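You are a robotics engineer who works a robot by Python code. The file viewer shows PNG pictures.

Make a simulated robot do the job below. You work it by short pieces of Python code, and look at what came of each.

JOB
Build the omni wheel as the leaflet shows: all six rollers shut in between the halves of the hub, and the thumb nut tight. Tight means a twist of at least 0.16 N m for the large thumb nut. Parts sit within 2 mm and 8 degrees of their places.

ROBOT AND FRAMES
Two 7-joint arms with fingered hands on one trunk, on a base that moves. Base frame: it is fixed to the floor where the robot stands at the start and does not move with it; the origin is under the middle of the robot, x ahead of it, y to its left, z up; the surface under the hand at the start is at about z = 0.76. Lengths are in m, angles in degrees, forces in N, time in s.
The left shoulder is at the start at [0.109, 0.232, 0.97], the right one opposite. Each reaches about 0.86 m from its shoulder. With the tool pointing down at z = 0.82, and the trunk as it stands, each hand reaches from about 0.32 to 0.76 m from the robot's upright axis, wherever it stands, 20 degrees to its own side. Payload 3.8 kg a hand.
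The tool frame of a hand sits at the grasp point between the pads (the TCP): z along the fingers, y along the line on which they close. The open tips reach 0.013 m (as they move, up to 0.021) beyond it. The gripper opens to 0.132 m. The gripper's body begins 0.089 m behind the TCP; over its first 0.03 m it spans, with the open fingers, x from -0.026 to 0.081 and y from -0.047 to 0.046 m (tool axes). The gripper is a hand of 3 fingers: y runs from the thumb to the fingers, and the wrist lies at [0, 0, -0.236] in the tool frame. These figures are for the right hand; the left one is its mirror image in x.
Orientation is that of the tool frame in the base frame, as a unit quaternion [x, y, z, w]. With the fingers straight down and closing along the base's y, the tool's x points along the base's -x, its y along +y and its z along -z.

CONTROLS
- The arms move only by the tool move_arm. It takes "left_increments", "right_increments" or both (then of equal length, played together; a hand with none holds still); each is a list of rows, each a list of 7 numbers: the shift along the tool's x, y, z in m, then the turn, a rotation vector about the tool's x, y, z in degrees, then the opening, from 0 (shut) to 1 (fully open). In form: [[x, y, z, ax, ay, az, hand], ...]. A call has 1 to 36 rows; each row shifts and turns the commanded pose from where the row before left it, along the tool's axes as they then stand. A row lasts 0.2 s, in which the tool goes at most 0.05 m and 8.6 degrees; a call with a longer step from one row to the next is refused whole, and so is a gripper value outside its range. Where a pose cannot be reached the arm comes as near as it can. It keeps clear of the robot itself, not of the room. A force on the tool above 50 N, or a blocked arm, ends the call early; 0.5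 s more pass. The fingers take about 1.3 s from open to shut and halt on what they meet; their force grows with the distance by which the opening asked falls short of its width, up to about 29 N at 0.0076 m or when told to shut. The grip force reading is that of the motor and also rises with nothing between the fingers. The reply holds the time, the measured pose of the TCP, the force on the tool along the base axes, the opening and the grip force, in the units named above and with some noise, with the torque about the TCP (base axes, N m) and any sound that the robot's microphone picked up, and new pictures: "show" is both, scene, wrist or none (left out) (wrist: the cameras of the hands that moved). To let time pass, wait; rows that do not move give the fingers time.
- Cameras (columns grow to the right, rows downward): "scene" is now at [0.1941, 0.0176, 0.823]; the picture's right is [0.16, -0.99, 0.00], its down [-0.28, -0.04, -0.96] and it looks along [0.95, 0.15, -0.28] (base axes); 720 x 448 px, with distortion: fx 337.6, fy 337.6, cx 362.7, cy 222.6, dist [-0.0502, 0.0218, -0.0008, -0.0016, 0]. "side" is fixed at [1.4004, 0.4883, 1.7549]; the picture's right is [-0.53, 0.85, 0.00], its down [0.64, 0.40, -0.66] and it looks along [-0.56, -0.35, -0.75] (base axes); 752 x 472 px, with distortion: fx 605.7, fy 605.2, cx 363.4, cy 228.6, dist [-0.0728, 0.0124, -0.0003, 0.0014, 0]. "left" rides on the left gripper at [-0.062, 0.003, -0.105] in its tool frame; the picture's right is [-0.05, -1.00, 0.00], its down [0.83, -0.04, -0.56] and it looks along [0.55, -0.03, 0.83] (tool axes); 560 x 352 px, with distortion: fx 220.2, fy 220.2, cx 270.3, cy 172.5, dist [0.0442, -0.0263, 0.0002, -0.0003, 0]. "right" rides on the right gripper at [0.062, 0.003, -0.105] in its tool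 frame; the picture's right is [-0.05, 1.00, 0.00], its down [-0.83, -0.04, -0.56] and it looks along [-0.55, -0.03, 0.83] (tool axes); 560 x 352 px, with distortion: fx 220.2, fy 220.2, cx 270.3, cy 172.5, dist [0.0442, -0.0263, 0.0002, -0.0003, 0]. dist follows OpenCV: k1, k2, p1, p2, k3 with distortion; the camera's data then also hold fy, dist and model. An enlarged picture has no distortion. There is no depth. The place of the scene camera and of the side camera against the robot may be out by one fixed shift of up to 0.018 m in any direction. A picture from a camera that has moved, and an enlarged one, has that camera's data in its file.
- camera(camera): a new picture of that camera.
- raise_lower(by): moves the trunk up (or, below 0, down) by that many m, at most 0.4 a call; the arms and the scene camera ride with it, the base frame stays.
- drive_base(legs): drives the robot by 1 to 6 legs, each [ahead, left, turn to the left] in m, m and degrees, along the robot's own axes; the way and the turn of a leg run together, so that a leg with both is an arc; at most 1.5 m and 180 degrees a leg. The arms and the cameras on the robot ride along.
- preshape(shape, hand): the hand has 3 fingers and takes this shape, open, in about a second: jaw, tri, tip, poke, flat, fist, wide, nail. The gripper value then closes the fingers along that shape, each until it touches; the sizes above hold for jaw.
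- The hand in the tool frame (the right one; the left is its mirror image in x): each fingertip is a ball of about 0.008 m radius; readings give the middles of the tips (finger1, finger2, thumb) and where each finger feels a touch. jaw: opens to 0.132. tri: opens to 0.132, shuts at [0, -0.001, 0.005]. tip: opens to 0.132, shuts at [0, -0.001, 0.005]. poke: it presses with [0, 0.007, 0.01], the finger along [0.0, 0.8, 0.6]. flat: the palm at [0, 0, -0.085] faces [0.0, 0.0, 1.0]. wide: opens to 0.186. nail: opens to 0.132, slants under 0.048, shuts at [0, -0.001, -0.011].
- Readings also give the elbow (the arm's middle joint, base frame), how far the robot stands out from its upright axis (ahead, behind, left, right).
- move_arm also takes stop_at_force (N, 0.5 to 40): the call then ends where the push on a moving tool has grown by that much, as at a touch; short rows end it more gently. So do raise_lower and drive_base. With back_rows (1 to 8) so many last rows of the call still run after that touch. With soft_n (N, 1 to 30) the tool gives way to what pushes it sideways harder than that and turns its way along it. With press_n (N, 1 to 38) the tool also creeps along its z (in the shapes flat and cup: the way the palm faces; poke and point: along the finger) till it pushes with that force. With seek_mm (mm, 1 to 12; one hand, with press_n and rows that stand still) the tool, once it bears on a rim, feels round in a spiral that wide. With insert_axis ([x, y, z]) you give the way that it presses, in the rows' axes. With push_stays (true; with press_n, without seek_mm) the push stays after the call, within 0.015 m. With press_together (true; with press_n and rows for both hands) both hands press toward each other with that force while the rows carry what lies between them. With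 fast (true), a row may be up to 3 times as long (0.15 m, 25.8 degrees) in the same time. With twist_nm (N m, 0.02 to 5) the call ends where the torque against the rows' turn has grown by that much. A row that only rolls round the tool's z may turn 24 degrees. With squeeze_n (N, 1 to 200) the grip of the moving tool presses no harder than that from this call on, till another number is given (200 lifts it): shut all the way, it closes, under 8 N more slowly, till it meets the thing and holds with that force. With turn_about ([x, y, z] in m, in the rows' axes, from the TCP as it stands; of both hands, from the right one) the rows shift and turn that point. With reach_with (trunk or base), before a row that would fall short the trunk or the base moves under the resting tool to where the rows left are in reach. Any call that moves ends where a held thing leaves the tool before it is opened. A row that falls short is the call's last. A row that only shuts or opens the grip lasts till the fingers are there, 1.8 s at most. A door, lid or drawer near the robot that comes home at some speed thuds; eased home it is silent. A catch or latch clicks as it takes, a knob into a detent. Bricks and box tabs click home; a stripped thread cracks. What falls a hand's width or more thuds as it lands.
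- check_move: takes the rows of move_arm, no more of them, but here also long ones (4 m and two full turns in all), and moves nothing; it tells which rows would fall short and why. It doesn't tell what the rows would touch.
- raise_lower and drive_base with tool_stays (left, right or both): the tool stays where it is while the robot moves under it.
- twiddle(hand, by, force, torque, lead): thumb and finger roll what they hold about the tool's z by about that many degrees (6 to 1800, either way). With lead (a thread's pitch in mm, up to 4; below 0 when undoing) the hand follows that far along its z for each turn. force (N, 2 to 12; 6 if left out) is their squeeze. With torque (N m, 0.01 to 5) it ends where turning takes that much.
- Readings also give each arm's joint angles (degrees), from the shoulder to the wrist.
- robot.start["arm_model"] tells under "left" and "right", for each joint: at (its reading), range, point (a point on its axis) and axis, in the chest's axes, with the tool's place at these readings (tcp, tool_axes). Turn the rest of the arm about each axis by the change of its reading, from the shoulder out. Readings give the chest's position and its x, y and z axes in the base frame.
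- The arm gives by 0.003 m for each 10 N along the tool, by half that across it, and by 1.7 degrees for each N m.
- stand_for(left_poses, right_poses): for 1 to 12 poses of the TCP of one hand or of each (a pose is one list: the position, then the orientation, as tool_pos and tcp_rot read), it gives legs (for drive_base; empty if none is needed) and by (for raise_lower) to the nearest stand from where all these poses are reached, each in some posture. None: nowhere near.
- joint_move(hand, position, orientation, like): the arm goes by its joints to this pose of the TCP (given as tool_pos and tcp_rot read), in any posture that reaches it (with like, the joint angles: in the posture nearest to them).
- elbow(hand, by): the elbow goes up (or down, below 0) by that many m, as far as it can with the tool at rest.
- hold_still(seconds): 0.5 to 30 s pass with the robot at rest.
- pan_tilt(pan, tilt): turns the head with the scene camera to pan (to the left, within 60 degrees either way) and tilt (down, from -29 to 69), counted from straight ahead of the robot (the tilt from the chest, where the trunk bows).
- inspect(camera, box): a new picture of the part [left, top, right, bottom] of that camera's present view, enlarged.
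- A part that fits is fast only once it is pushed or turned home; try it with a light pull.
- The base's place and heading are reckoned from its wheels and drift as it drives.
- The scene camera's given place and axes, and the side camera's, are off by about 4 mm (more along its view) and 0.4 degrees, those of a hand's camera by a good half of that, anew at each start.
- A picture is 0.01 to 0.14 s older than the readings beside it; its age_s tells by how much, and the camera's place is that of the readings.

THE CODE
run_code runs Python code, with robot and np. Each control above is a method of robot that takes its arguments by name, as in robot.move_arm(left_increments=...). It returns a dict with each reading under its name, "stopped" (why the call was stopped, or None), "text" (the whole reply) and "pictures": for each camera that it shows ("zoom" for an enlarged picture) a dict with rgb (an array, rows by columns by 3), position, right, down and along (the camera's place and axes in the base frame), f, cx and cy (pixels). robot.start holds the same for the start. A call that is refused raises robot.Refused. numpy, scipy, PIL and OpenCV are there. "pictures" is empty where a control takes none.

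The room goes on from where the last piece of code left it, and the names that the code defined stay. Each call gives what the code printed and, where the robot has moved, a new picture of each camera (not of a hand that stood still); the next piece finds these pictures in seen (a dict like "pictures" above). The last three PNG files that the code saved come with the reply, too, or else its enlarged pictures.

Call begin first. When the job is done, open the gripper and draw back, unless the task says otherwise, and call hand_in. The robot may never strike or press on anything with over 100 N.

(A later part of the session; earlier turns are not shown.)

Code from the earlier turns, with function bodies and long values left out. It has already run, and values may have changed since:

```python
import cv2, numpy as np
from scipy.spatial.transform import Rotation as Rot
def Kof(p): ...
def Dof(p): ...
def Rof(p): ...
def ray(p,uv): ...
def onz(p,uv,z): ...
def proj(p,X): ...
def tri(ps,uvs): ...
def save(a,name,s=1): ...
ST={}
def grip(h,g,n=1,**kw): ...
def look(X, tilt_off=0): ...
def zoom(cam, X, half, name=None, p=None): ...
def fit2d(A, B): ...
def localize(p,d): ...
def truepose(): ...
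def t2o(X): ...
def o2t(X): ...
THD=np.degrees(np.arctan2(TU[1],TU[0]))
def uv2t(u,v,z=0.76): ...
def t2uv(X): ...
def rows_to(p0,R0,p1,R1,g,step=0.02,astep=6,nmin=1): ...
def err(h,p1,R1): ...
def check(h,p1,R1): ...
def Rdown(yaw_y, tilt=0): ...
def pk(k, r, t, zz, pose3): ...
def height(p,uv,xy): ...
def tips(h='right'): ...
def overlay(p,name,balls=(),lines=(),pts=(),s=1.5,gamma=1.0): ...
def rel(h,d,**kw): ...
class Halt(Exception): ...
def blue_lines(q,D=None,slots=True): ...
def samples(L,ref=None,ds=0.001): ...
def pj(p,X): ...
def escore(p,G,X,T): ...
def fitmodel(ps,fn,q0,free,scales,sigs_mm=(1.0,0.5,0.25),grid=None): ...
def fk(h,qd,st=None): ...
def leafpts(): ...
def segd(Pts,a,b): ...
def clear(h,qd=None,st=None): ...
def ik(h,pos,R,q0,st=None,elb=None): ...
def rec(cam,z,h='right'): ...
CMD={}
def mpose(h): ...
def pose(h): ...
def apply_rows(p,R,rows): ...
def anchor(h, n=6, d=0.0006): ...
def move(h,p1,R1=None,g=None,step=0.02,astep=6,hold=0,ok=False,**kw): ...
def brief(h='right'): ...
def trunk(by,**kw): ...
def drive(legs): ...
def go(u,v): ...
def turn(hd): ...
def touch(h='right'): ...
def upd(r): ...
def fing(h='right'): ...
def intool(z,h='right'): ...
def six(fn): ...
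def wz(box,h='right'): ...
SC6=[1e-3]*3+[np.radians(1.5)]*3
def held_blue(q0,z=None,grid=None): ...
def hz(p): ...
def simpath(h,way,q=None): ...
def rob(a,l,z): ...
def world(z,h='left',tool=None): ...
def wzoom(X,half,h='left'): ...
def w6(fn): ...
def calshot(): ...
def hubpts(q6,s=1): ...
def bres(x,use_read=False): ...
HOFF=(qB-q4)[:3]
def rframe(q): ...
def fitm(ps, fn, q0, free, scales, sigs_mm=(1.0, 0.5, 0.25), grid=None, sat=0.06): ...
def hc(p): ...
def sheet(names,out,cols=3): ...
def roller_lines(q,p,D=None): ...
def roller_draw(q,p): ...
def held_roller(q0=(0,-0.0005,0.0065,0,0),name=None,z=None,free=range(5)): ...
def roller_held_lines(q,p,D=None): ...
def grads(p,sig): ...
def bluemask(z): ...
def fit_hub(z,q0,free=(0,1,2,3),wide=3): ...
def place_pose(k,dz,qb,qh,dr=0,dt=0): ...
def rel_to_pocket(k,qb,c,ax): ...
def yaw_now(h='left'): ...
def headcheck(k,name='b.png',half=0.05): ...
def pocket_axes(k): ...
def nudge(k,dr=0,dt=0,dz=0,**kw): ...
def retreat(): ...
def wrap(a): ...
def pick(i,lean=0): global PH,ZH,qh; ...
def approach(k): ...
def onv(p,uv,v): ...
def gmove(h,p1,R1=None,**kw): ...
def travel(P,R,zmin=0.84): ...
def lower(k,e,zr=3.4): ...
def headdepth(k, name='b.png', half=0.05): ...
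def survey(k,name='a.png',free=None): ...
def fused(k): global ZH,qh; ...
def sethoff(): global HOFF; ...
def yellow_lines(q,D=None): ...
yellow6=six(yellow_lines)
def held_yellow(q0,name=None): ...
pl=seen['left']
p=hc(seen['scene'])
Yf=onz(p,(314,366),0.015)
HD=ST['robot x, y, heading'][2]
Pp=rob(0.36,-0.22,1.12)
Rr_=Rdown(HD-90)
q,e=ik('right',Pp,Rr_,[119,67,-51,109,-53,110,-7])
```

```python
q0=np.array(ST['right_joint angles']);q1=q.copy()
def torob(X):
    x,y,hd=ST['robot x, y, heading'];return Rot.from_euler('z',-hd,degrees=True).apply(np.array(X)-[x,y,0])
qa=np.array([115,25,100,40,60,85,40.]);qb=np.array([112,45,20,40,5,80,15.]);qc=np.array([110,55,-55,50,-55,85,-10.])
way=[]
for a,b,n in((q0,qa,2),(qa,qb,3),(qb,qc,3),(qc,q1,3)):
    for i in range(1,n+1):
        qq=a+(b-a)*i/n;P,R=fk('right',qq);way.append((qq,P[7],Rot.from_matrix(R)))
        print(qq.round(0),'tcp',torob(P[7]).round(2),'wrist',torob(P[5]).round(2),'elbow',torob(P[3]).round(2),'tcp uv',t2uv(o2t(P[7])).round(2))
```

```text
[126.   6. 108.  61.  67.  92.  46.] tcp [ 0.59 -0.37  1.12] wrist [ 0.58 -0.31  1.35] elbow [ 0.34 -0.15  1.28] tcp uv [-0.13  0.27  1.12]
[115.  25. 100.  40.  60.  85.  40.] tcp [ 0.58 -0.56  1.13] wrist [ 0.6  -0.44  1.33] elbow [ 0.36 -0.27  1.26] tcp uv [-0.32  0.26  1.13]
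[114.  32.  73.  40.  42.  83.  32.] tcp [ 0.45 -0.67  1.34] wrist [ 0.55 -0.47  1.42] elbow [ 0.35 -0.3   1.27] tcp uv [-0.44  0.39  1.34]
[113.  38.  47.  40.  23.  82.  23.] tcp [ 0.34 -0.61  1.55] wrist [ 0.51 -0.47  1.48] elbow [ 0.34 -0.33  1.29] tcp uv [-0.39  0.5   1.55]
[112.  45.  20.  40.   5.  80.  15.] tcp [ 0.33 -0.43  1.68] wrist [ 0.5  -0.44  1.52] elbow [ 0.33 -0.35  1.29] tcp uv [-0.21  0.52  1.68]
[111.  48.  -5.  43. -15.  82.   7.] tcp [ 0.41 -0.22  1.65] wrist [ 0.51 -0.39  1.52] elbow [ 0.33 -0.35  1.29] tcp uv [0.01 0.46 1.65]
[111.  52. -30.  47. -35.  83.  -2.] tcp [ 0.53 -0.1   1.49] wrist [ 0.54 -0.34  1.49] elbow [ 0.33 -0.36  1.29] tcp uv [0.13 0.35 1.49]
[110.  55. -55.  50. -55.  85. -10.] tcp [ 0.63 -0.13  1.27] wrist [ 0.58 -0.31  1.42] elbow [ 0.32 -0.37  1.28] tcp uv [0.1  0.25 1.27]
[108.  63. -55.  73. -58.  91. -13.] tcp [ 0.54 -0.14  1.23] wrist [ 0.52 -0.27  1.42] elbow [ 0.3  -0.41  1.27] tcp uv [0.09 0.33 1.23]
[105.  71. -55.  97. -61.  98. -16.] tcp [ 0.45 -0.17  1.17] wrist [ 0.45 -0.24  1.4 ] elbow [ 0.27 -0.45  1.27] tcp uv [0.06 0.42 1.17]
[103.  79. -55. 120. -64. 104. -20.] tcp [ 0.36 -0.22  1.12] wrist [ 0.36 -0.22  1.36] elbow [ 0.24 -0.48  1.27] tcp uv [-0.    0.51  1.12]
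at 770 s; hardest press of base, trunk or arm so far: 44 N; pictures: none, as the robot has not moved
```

```python
for qq,P,R in way:
    r=upd(robot.joint_move(hand='right',position=P.tolist(),orientation=R.as_quat().tolist(),like=qq.tolist()))
    print(r['stopped'],ST['right_joint angles'])
    if r['stopped']: raise Halt()
CMD.clear(); brief(); print(ST['stands out'])
```

```text
None [124.9, 5.7, 107.0, 60.3, 68.4, 92.6, 45.5]
None [114.3, 25.0, 98.0, 39.9, 62.0, 85.7, 39.7]
None [114.3, 31.7, 73.9, 40.0, 41.1, 83.3, 31.7]
None [113.5, 38.2, 47.7, 39.7, 22.0, 81.6, 23.9]
None [113.2, 44.7, 21.6, 39.8, 2.9, 79.9, 15.5]
None [111.6, 48.4, -4.8, 43.3, -15.1, 81.8, 7.0]
None [110.2, 51.2, -28.0, 47.0, -36.7, 83.6, -0.9]
None [109.6, 54.8, -53.0, 50.1, -56.6, 85.8, -9.6]
None [107.2, 62.9, -53.7, 73.8, -58.6, 91.8, -12.5]
None [105.0, 70.9, -53.9, 97.2, -61.1, 98.3, -16.0]
None [104.8, 79.8, -58.8, 120.5, -63.4, 102.1, -20.8]
right t 785.5 pos [0.1582 0.772  1.119 ] cmd None z [ 0.003  0.    -1.   ] yaw_y -172.9 F [0.7, 0.3, 0.4] M [0.02, -0.03, 0.02] w 0.0985 g 0.1 stop None
[0.449, 0.28, 0.5, 0.544]
at 786 s; hardest press of base, trunk or arm so far: 44 N; pictures: scene, right, side
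```

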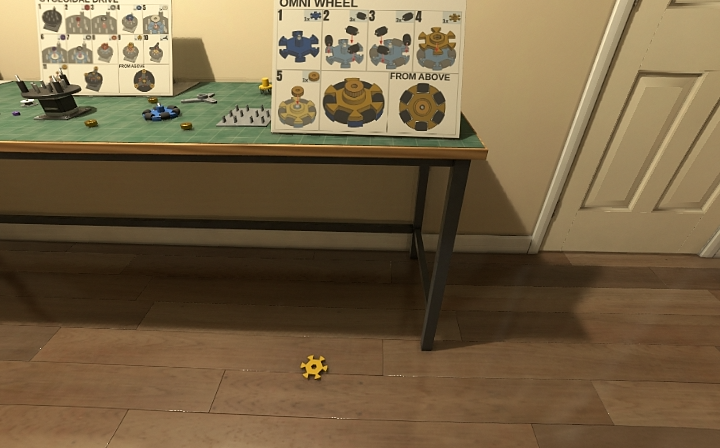

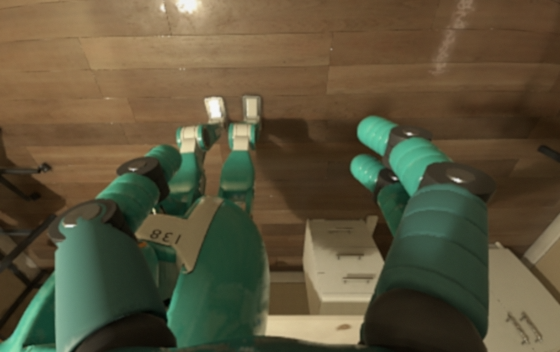

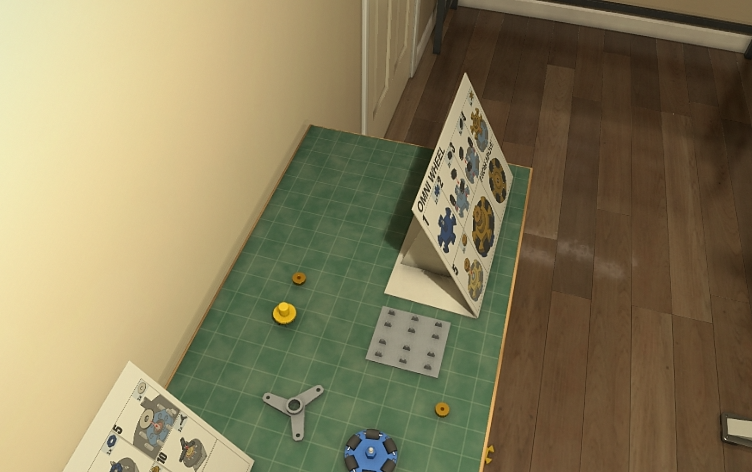

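```python
pr=seen['right']; print('cabinet',t2uv(o2t(onz(pr,(310,285),0))),t2uv(o2t(onz(pr,(305,222),0.6))),'me',t2uv(truepose()[0]))
HD=ST['robot x, y, heading'][2]
gmove('right',rob(0.36,-0.26,0.88),Rdown(HD-90),seg=0.08,step=0.025)
gmove('left',rob(0.38,0.23,0.88),Rdown(HD+90),seg=0.08,step=0.025)
for by in(-0.2,-0.15):
    trunk(by); print(ST['trunk travel left (down, up)'],ST['stands out'],torob(ST['chest position']),np.degrees(np.arcsin(-ST['chest axes'][0][2])),torob(ST['left_tool_pos']),torob(ST['right_tool_pos']),torob(ST['left_elbow']),torob(ST['right_elbow']))
trunk(ST['trunk travel left (down, up)'][0]+0.01); print(ST['trunk travel left (down, up)'],ST['stands out'],torob(ST['chest position']),np.degrees(np.arcsin(-ST['chest axes'][0][2])),torob(ST['left_tool_pos']),torob(ST['right_tool_pos']),torob(ST['left_elbow']),torob(ST['right_elbow']))
print(torob(fk('left',ST['left_joint angles'])[0][1]),ST['head pan, tilt'])
for a in(0.35,0.4,0.45,0.5,0.55):
    q,e=ik('left',rob(a,0.2,0.015),Rdown(HD+90),ST['left_joint angles']);print(a,q.round(0),round(e,1),torob(fk('left',q)[0][3]).round(2))
check('left',rob(0.45,0.2,0.015),Rdown(HD+90))
```

```text
cabinet [-0.4126  2.5893  0.    ] [-0.1424  1.0927  0.6   ] me [0.1947 0.8795 0.    ]
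min clearance 0.555
min clearance 0.560
[-0.259, 0.223] [0.465, 0.297, 0.577, 0.593] [0.0638 0.0002 0.9644] 34.81300936263823 [0.3782 0.2308 0.6807] [ 0.3587 -0.2598  0.6819] [0.2743 0.51   0.9039] [ 0.239  -0.5348  0.9338]
[-0.109, 0.373] [0.47, 0.304, 0.58, 0.597] [ 0.1043 -0.0006  0.8088] 43.955542162012996 [0.3803 0.2297 0.5179] [ 0.3589 -0.2607  0.4972] [0.2927 0.5118 0.6976] [ 0.2591 -0.5319  0.7216]
[-0.01, 0.472] [0.484, 0.295, 0.564, 0.575] [ 0.1316 -0.0009  0.7146] 47.67182040478309 [0.3866 0.231  0.4091] [ 0.365  -0.2596  0.3937] [0.3002 0.4876 0.5374] [ 0.2564 -0.5014  0.5258]
[0.165  0.2388 0.6934] [-0.1, 35.0]
0.35 [  47.   41.  -50.   89. -157.   61.  -32.] 0.0 [0.21 0.4  0.42]
0.4 [  53.   40.  -49.   83. -151.   61.  -37.] 0.0 [0.24 0.39 0.42]
0.45 [  59.   38.  -48.   75. -147.   61.  -43.] 0.0 [0.27 0.37 0.42]
0.5 [  66.   35.  -47.   65. -142.   60.  -49.] 0.0 [0.3  0.35 0.42]
0.55 [  73.   31.  -46.   51. -137.   58.  -57.] 0.0 [0.34 0.31 0.43]
every row is in reach
left fingertips at the last pose, as now bent (base frame): [[0.642, 0.733, 0.009], [0.639, 0.757, 0.009], [0.532, 0.731, 0.011]]
at 802 s; hardest press of base, trunk or arm so far: 44 N; pictures: scene, right, left, side
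```

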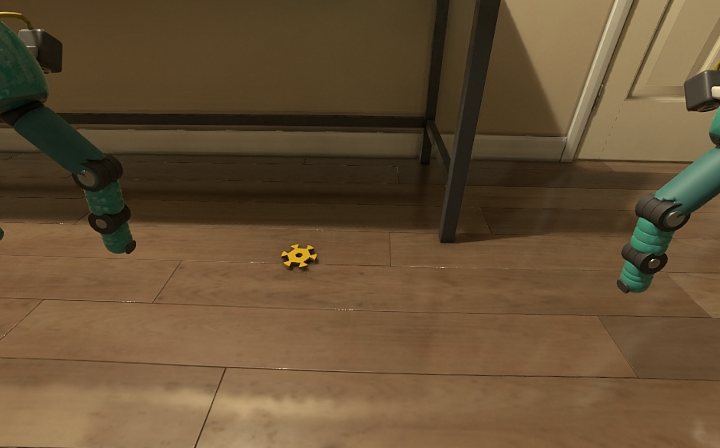

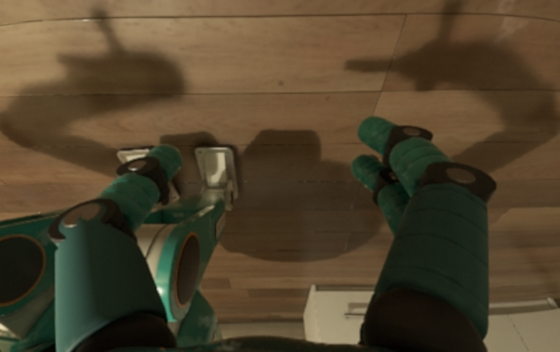

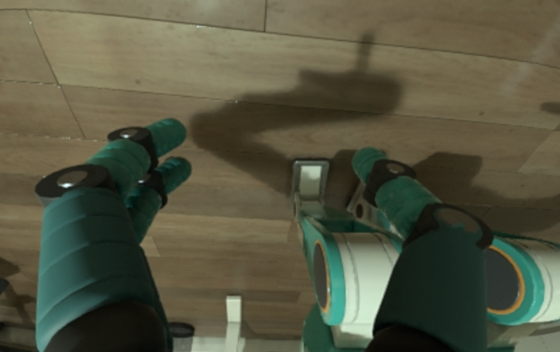

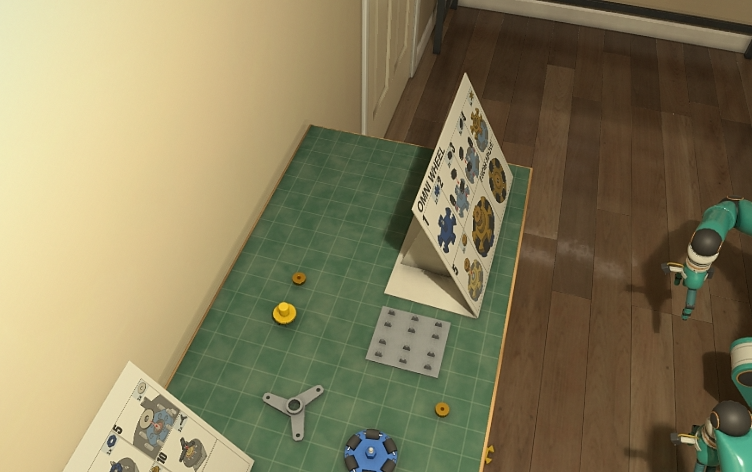

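```python
sethoff(); Yf=onz(hc(seen['scene']),(299,255),0.015); print(Yf,torob(Yf))
_clear=clear
def clear(h,qd=None,st=None):
    P,R=fk(h,qd if qd is not None else ST[h+'_joint angles'],st); Q=np.array([t2uv(o2t(x)) for x in P])
    # bench: front edge and apron, and the near leg
    E=np.array([[u,v,z] for u in np.arange(0,2,0.02) for v,z in((0,0.76),(0,0.72),(-0.03,0.68))]+[[0.04,-0.03,z] for z in np.arange(0,0.7,0.02)])
    d=min(segd(E,Q[1],Q[3]),segd(E,Q[3],Q[5]))-0.06
    a,b=_clear(h,qd,st); return min(a,d),b
gmove('left',rob(0.48,0.19,0.14),Rdown(HD+90),seg=0.08,step=0.025)
d=torob(Yf)-[0.50,0.19,0]; print(d)
drive([[float(d[0]),float(d[1]),0]]); print(clear('left'),clear('right'),ST['stands out']); sethoff()
grip('left',0.78); anchor('left',6)
p=hc(look(Yf)); zs=hc(zoom('scene',Yf-HOFF,0.09,'b.png'))
zl=wzoom(Yf,0.11); save(zl['rgb'],'a.png',2)
```

```text
[0.5903 0.3519 0.015 ] [0.8326 0.1539 0.015 ]
min clearance 0.430
[ 0.3326 -0.0361  0.015 ]
drive None [0.1779 0.5463 0.    ] -71.22361528427582
(np.float64(0.26200141424079554), np.float64(0.6049514207090799)) (np.float64(0.1105175000008976), np.float64(0.6574768644331389)) [0.566, 0.295, 0.492, 0.575]
at 813 s; hardest press of base, trunk or arm so far: 44 N; pictures: scene, right, left, side, b.png, a.png
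```

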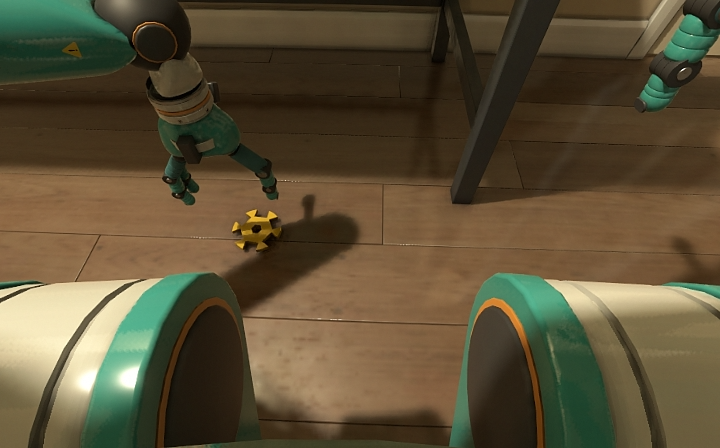

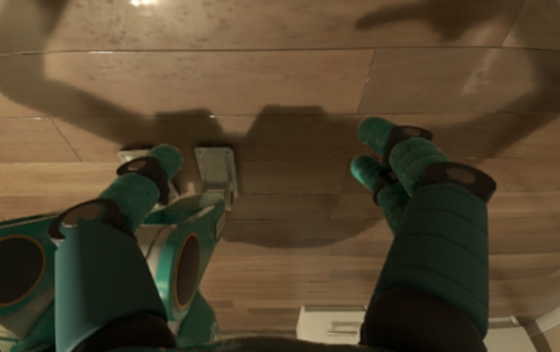

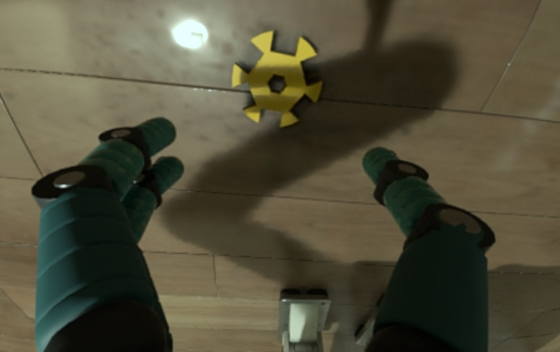

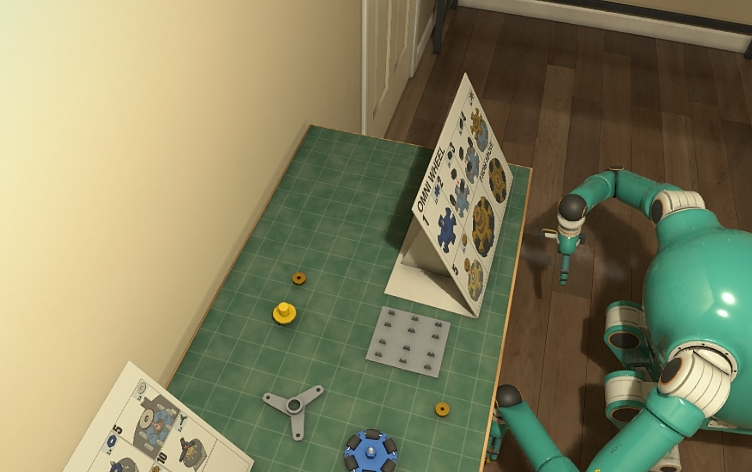

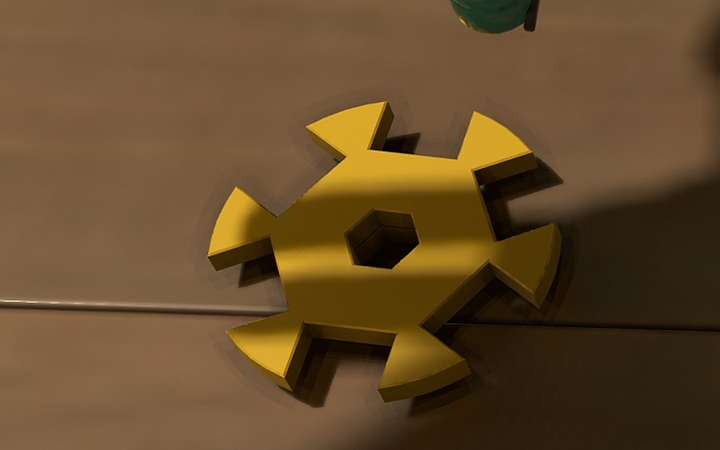

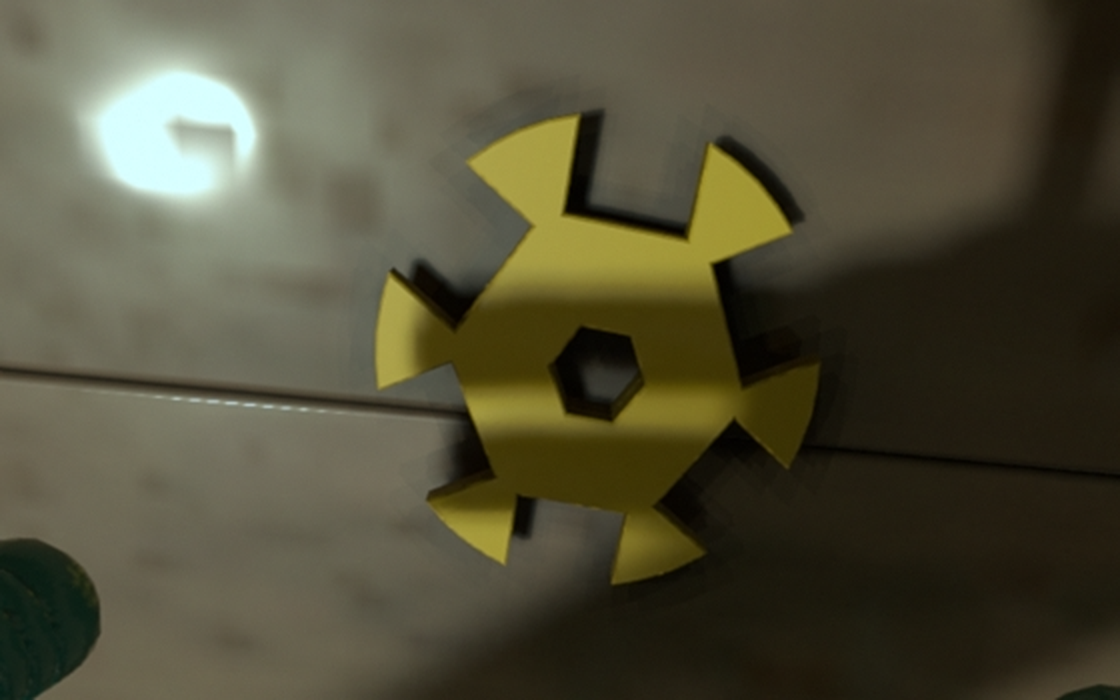

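```python
c=onz(zl,(298.5,186),0.015)
qY,s=fitmodel([zl],yellow_lines,[c[0],c[1],0.0078,np.radians(30)],[0,1,3],[1e-3,1e-3,np.radians(1.5)],grid=[range(-4,5,2),range(-4,5,2),range(-20,21,2)])
qY,s=fitmodel([zl],yellow_lines,qY,[0,1,2,3],[1e-3,1e-3,1e-3,np.radians(1.5)],sigs_mm=(0.6,0.3));print(qY,np.degrees(qY[3]),s); assert s>0.6
yw=(np.degrees(qY[3])+30-(HD+90)+30)%60-30+HD+90; print(yw)
Rg=Rdown(yw,0.6); grip('left',0.74)
for zz in(0.06,0.032):
    gmove('left',[qY[0],qY[1],zz],Rg,hold=1,seg=0.05)
    zl=wzoom([qY[0],qY[1],0.015],0.075); qY,s=fitmodel([zl],yellow_lines,qY,[0,1,2,3],[1e-3,1e-3,1e-3,np.radians(1.5)],sigs_mm=(1.2,0.6,0.3),grid=[range(-4,5,2),range(-4,5,2),[0],[0]]);print(qY,np.degrees(qY[3]),s); assert s>0.6
tg=np.array([qY[0],qY[1],qY[2]+0.012])+Rg.apply([0,0.0008,0])
move('left',tg,Rg,step=0.002,stop_at_force=3)
r=move('left',tg-[0,0,0.011],Rg,step=0.0007,stop_at_force=2.5,ok=True); brief('left'); assert r['stopped']
rel('left',[0,0,0.0018],hold=1)
grip('left',0.55,1,squeeze_n=12); grip('left',0.55,3); fing('left')
def held_yellow(q0,name=None,h='right'):
    z=intool(wz([150,60,390,210],h),h)
    q,s=fitmodel([z],yellow6,q0,range(6),SC6,sigs_mm=(1,0.5,0.25,0.25))
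    print('t',ST['time_s'],'yellow in',h,(q[:3]*1e3).round(2),np.degrees(q[3:]).round(2),'s %.2f'%s,'w',ST[h+'_width'])
    if name: overlay(z,name,lines=yellow6(q),s=2)
    return q
qy=held_yellow([0,-0.001,0.007,0,0,0],h='left')
rel('left',[0,0,0.01],step=0.002); fing('left'); qy=held_yellow(qy,h='left')
for i in range(2): upd(robot.hold_still(seconds=8)); qy=held_yellow(qy,'b.png',h='left')
zoom('scene',qY[:3]+[0,0,0.02]-HOFF,0.08,'a.png')
```

```text
[0.5823 0.3556 0.01   0.5202] 29.80654619651163 0.8675305123183065
-0.19345380348836727
min clearance 0.284
[0.5817 0.3547 0.0096 0.5225] 29.938452089061492 0.8399372911325196
min clearance 0.297
[0.5813 0.3554 0.0096 0.5232] 29.97786456870591 0.844067811424594
STOPPED stopped in row 13 (left hand): the force on the tool changed by as much as was asked; the commanded pose now lies on the row's line, as far along as the tool got
left t 822.0 pos [0.5827 0.3564 0.014 ] cmd None z [ 0.01   0.001 -1.   ] yaw_y -0.3 F [-0.2, 0.6, 1.9] M [-0.01, 0.04, -0.04] w 0.0971 g 0.0 stop stopped in row 13 (left hand): the force on the tool changed by as much as was asked; the commanded pose now lies on the row's line, as far along as the tool got
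  w 0.0807 g 11.8 tips [[-11.9, 48.5, 4.8], [11.6, 48.7, 4.4], [0.1, -49.0, 3.7]] touch [[-0.0096, 0.0432, 0.0052], [0.0096, 0.0428, 0.0044], [0.0001, -0.0428, 0.0044]]
t 824.2 yellow in left [-0.99  0.16  6.62] [0.26 0.25 0.05] s 0.75 w 0.0807
  w 0.0807 g 12.5 tips [[-11.9, 48.5, 4.8], [11.6, 48.7, 4.4], [0.1, -49.0, 3.7]] touch [[-0.0094, 0.0424, 0.0042], [0.0098, 0.043, 0.0045], [-0.0008, -0.043, 0.0037]]
t 825.9 yellow in left [-0.93  0.15  6.72] [ 0.22  0.36 -0.03] s 0.71 w 0.0807
t 833.9 yellow in left [-0.93  0.17  6.71] [ 0.18  0.36 -0.05] s 0.71 w 0.0807
t 841.9 yellow in left [-0.92  0.16  6.72] [ 0.19  0.37 -0.04] s 0.71 w 0.0807
at 842 s; hardest press of base, trunk or arm so far: 44 N; pictures: scene, left, side, b.png, a.png
```

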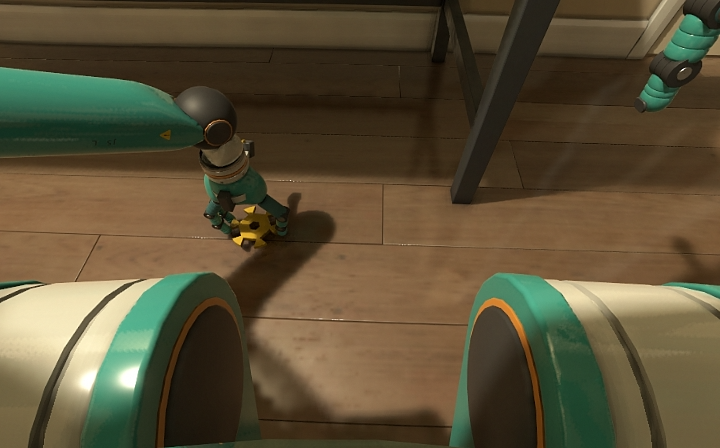

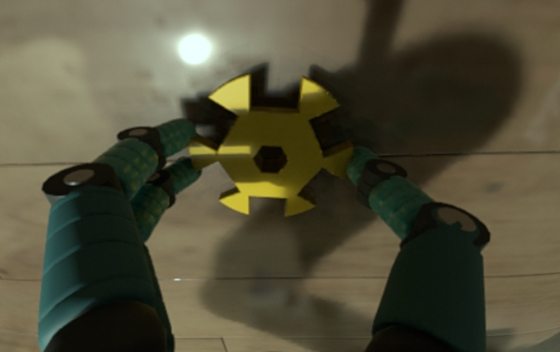

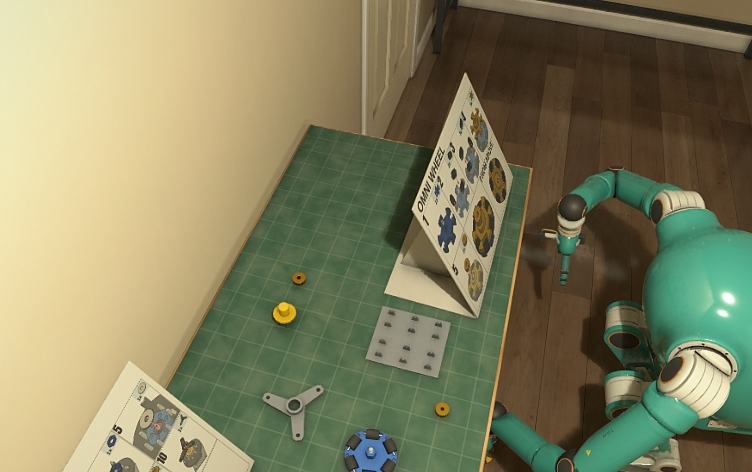

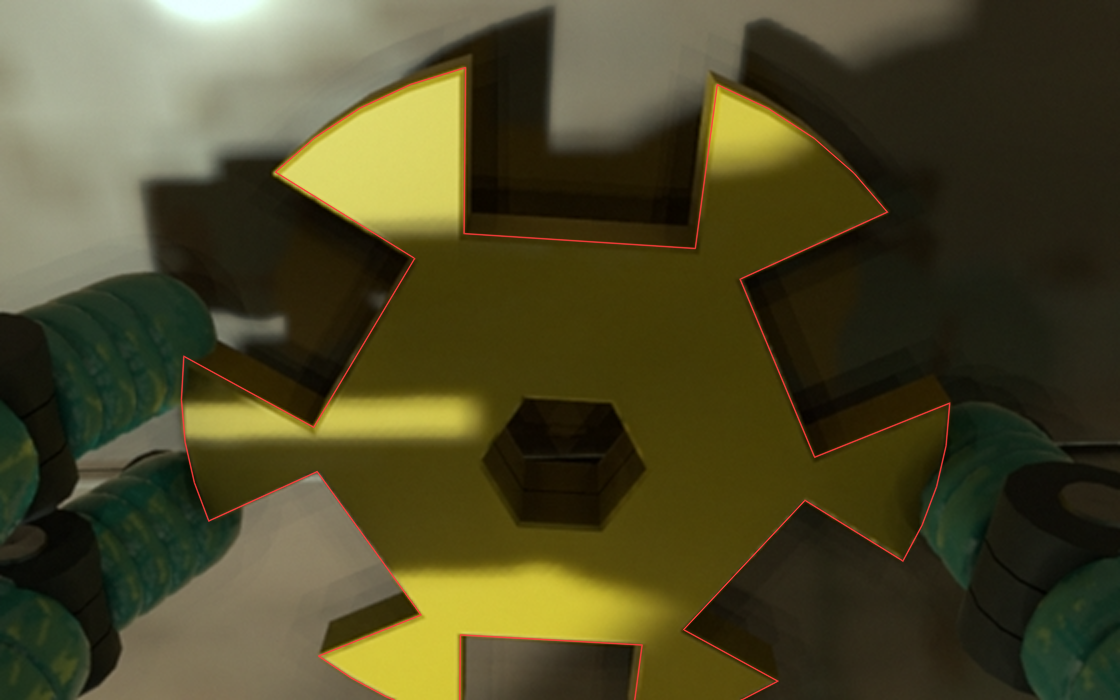

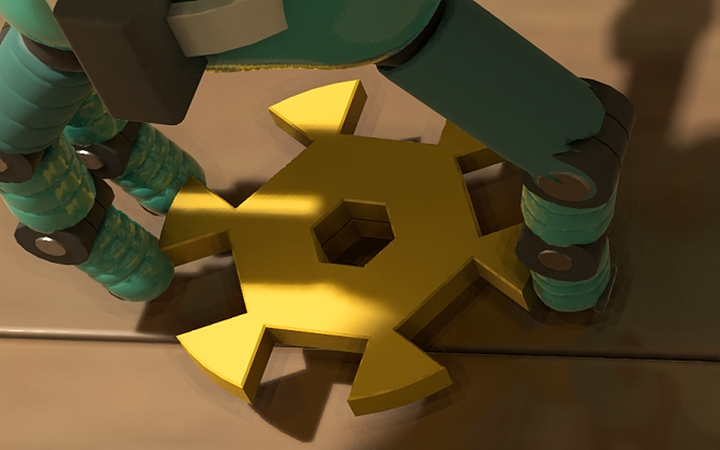

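```python
p,R=pose('left'); gmove('left',p+[0,0,0.13],R,step=0.012,seg=0.05)
drive([[-0.36,0,0]]); qy=held_yellow(qy,h='left'); HD=ST['robot x, y, heading'][2]; sethoff()
FW=Rot.from_euler('z',HD,degrees=True).apply([1,0,0])
def Rho(h,roll=0):
    if h=='left': return Rot.from_rotvec(-FW*np.pi/2)*Rdown(HD+90)*Rot.from_euler('z',roll,degrees=True)
    return Rot.from_rotvec(FW*np.pi/2)*Rdown(HD-90)*Rot.from_euler('z',roll,degrees=True)
print(Rho('left').as_matrix(),Rho('right').as_matrix())
for a,zz in((0.52,0.3),(0.52,0.4),(0.58,0.35)):
    print(a,zz)
    simpath('left',[(rob(a,0.1,zz),Rdown(HD+90)),(rob(a,0,zz),Rho('left'))])
    for roll in(60,-60): simpath('right',[(rob(a,-0.12,zz),Rho('right',roll)),(rob(a,0,zz),Rho('right',roll))])
```

```text
min clearance 0.241
drive None [0.1599 0.9008 0.    ] -71.22361528427582
t 847.6 yellow in left [-0.97  0.15  6.87] [0.22 0.28 0.15] s 0.69 w 0.0807
[[-0.1201 -0.     -0.9928]
 [ 0.9928 -0.     -0.1201]
 [-0.     -1.      0.    ]] [[ 0.1201  0.      0.9928]
 [-0.9928  0.      0.1201]
 [-0.     -1.      0.    ]]
0.52 0.3
 -> [0.29  0.388 0.3  ] err 0.0 clear 0.369 [  83.   45.  -45.  110. -127.  101.  -22.] elbow [0.55 0.54 0.49]
 -> [0.19  0.382 0.3  ] err 0.0 clear 0.380 [  55.   22.   -6.   74.  -70.   75. -102.] elbow [0.48 0.68 0.39]
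 -> [0.071 0.375 0.3  ] err 0.0 clear 0.382 [ 53.  25.   9.  69. -72.  92. -43.] elbow [-0.16  0.64  0.39]
 -> [0.19  0.382 0.3  ] err 0.0 clear 0.347 [ 55.  15.   2.  73. -80.  81. -40.] elbow [-0.1   0.65  0.38]
 -> [0.071 0.375 0.3  ] err 0.0 clear 0.382 [  53.   25.    9.   69.  -71.   91. -163.] elbow [-0.17  0.64  0.39]
 -> [0.19  0.382 0.3  ] err 0.0 clear 0.347 [  55.   15.    2.   73.  -79.   80. -160.] elbow [-0.11  0.65  0.38]
0.52 0.4
 -> [0.29  0.388 0.4  ] err 0.0 clear 0.337 [  91.   47.  -39.  117. -116.  113.  -16.] elbow [0.55 0.5  0.53]
 -> [0.19  0.382 0.4  ] err 0.0 clear 0.344 [ 53.  22.  -1.  95. -76.  74. -82.] elbow [0.49 0.69 0.39]
 -> [0.071 0.375 0.4  ] err 0.0 clear 0.377 [ 50.  27.  12.  91. -69.  88. -24.] elbow [-0.18  0.66  0.4 ]
 -> [0.19  0.382 0.4  ] err 0.0 clear 0.347 [ 53.  17.   2.  95. -80.  77. -21.] elbow [-0.12  0.66  0.38]
 -> [0.071 0.375 0.4  ] err 0.0 clear 0.382 [  50.   26.   13.   91.  -71.   89. -143.] elbow [-0.18  0.66  0.39]
 -> [0.19  0.382 0.4  ] err 0.0 clear 0.347 [  53.   16.    3.   95.  -82.   79. -140.] elbow [-0.12  0.66  0.38]
0.58 0.35
 -> [0.294 0.328 0.35 ] err 0.0 clear 0.294 [  92.   45.  -43.  101. -122.  104.  -27.] elbow [0.53 0.5  0.53]
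 -> [0.194 0.322 0.35 ] err 0.0 clear 0.305 [ 64.  22.  -2.  71. -72.  77. -95.] elbow [0.47 0.63 0.4 ]
 -> [0.074 0.315 0.35 ] err 0.0 clear 0.328 [ 62.  27.  10.  66. -72.  92. -36.] elbow [-0.16  0.59  0.41]
 -> [0.194 0.322 0.35 ] err 0.0 clear 0.288 [ 64.  17.   3.  71. -79.  81. -33.] elbow [-0.1  0.6  0.4]
 -> [0.074 0.315 0.35 ] err 0.0 clear 0.328 [  62.   27.   10.   66.  -72.   92. -156.] elbow [-0.16  0.59  0.41]
 -> [0.194 0.322 0.35 ] err 0.0 clear 0.288 [  64.   17.    3.   71.  -79.   81. -153.] elbow [-0.1  0.6  0.4]
at 848 s; hardest press of base, trunk or arm so far: 44 N; pictures: scene, right, left, side, 1062_zoom.png
```

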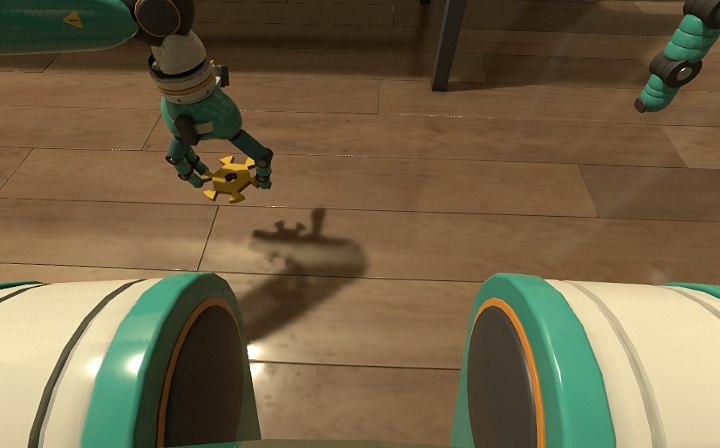

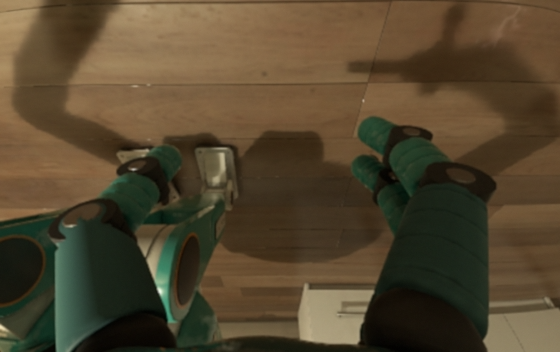

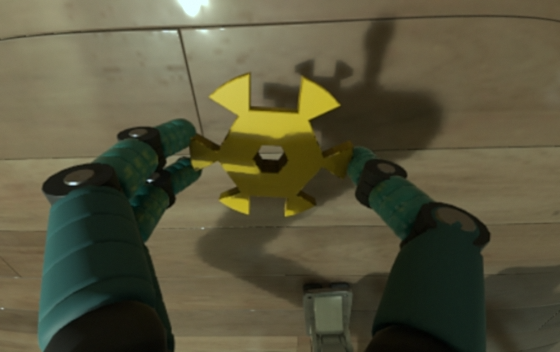

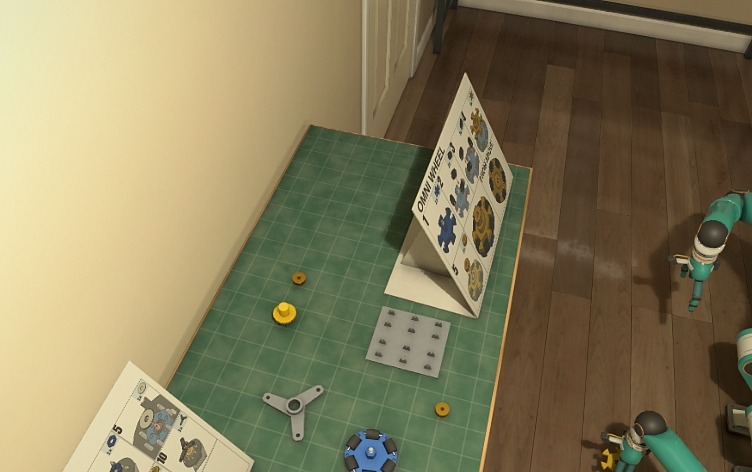

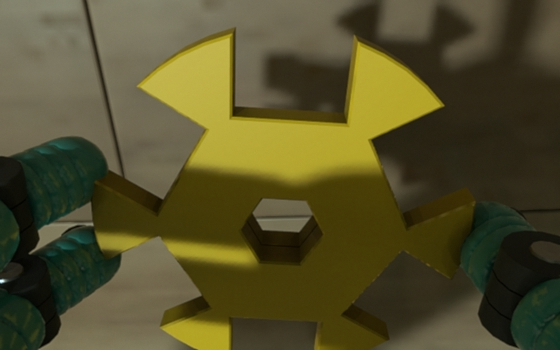

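```python
PHo=rob(0.54,0,0.30)
gmove('left',rob(0.53,0.1,0.27),Rdown(HD+90),seg=0.06,step=0.012)
gmove('left',PHo,Rho('left'),seg=0.06,aseg=20,astep=4,step=0.012); qy=held_yellow(qy,h='left')
grip('right',0.78)
gmove('right',rob(0.52,-0.16,0.32),Rho('right',60),seg=0.06,step=0.02)
anchor('left',6); anchor('right',6)
pl_,Rl_=pose('left'); Cy=pl_+Rl_.apply([qy[0],qy[1],qy[2]-0.0072])   # middle of the flat face
Rr_=Rl_*Rot.from_euler('y',180,degrees=True)*Rot.from_euler('z',60,degrees=True)
print(np.degrees((Rr_*Rho('right',60).inv()).as_rotvec()))
gmove('right',Cy-Rr_.apply([0,0,0.06]),Rr_,seg=0.04,step=0.01,hold=1,stop_at_force=4)
def see_yellow(q0,name='a.png',grid=None,box=[150,50,390,200]):
    z=intool(wz(box,'right'),'right')
    q,s=fitmodel([z],yellow6,q0,[0,1,2,5],[1e-3]*3+[np.radians(1.5)],sigs_mm=(1.2,0.6),grid=grid)
    q,s=fitmodel([z],yellow6,q,range(6),SC6,sigs_mm=(0.5,0.25,0.25))
    print('yellow seen from right',(q[:3]*1e3).round(2),np.degrees(q[3:]).round(2),'s %.2f'%s); overlay(z,name,lines=yellow6(q),s=2); return q,s
qr6,s=see_yellow([0,0,0.06,0,0,0],grid=[range(-6,7,2),range(-6,7,2),[-4,0,4],[0]])
p=look(PHo)
```

```text
min clearance 0.373
min clearance 0.375
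t 858.9 yellow in left [-0.77 -0.16  7.17] [-1.14  0.4  -0.17] s 0.72 w 0.079
min clearance 0.395
[ 0.2426 -0.215  -0.2479]
min clearance 0.344
yellow seen from right [ 0.77  0.04 59.78] [-1.03 -0.11 -0.14] s 0.70
at 879 s; hardest press of base, trunk or arm so far: 44 N; pictures: scene, right, left, side, a.png
```

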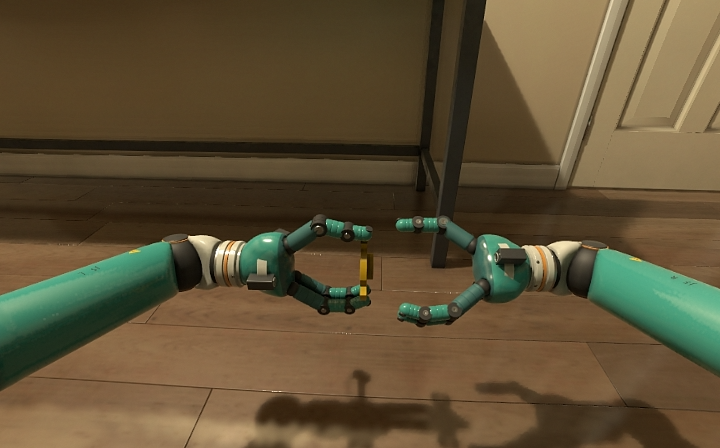

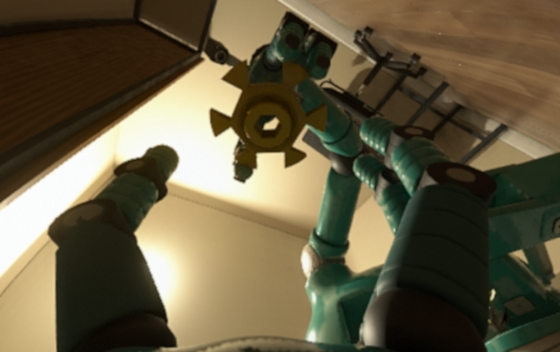

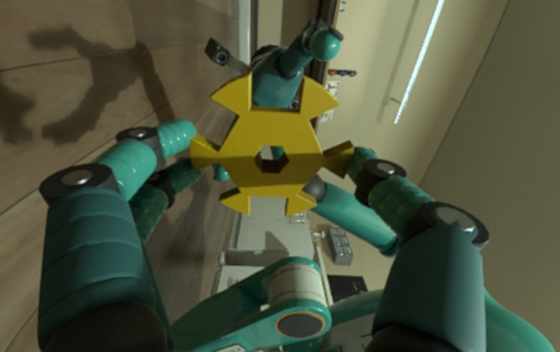

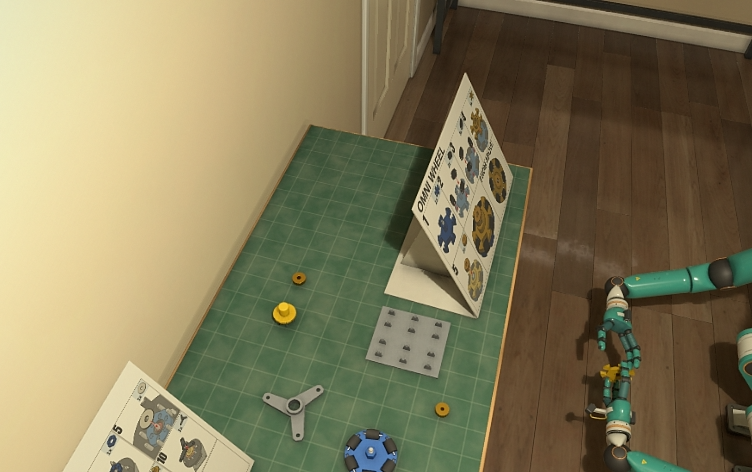

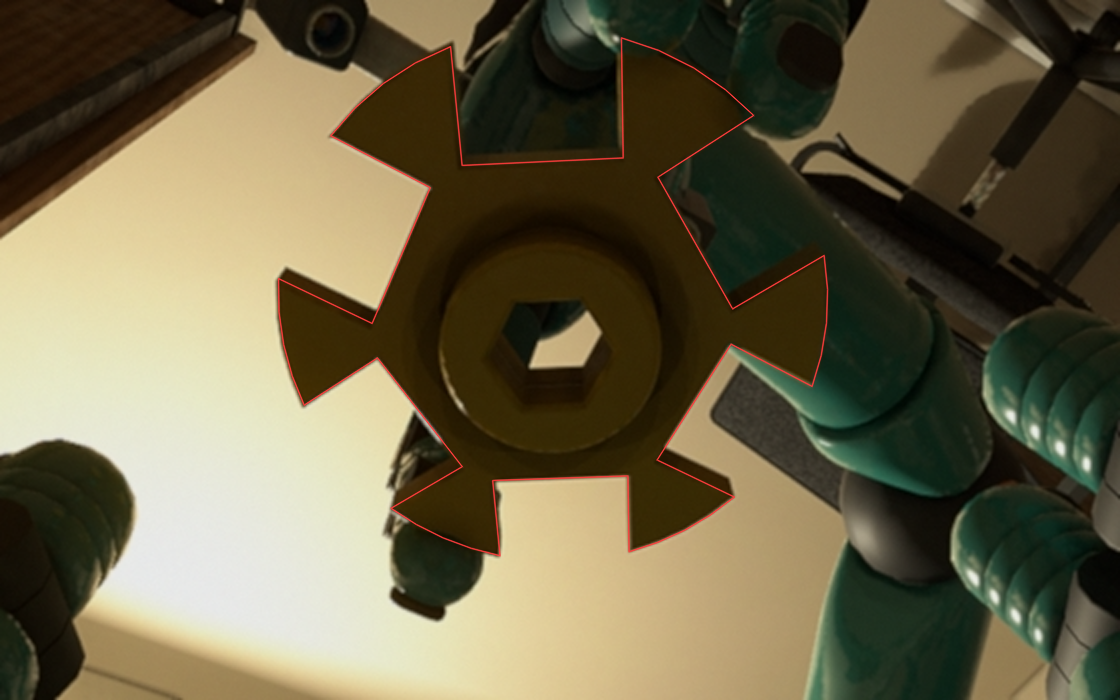

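```python
def toolmove(h,d,**kw):
    p,R=pose(h); return move(h,p+R.apply(d),R,**kw)
grip('right',0.74)
toolmove('right',[qr6[0],qr6[1]+0.0007,qr6[2]-0.022],step=0.005,stop_at_force=3,hold=1)
qr6,s=see_yellow([0,-0.0007,0.022,*qr6[3:]],grid=[range(-2,3),range(-2,3),[-2,0,2],[0]]); assert s>0.5
toolmove('right',[qr6[0],qr6[1]+0.0007,qr6[2]-0.0085],step=0.003,stop_at_force=3,hold=1)
qr6,s=see_yellow([0,-0.0007,0.0085,*qr6[3:]],grid=[range(-2,3),range(-2,3),[-2,0,2],[0]],box=[150,60,390,210]); fing('left')
zoom('scene',Cy-HOFF,0.11,'b.png')
```

```text
yellow seen from right [ 0.87 -0.43 22.87] [-0.43 -0.1   0.03] s 0.69
yellow seen from right [-0.26 -0.8   7.59] [-0.46  0.15  0.07] s 0.65
  w 0.079 g 12.1 tips [[-11.9, 48.5, 4.8], [11.6, 48.7, 4.4], [0.1, -49.0, 3.7]] touch [[-0.0095, 0.043, 0.0044], [0.0098, 0.044, 0.0051], [-0.0001, -0.0425, 0.0041]]
at 883 s; hardest press of base, trunk or arm so far: 44 N; pictures: scene, right, side, a.png, b.png
```

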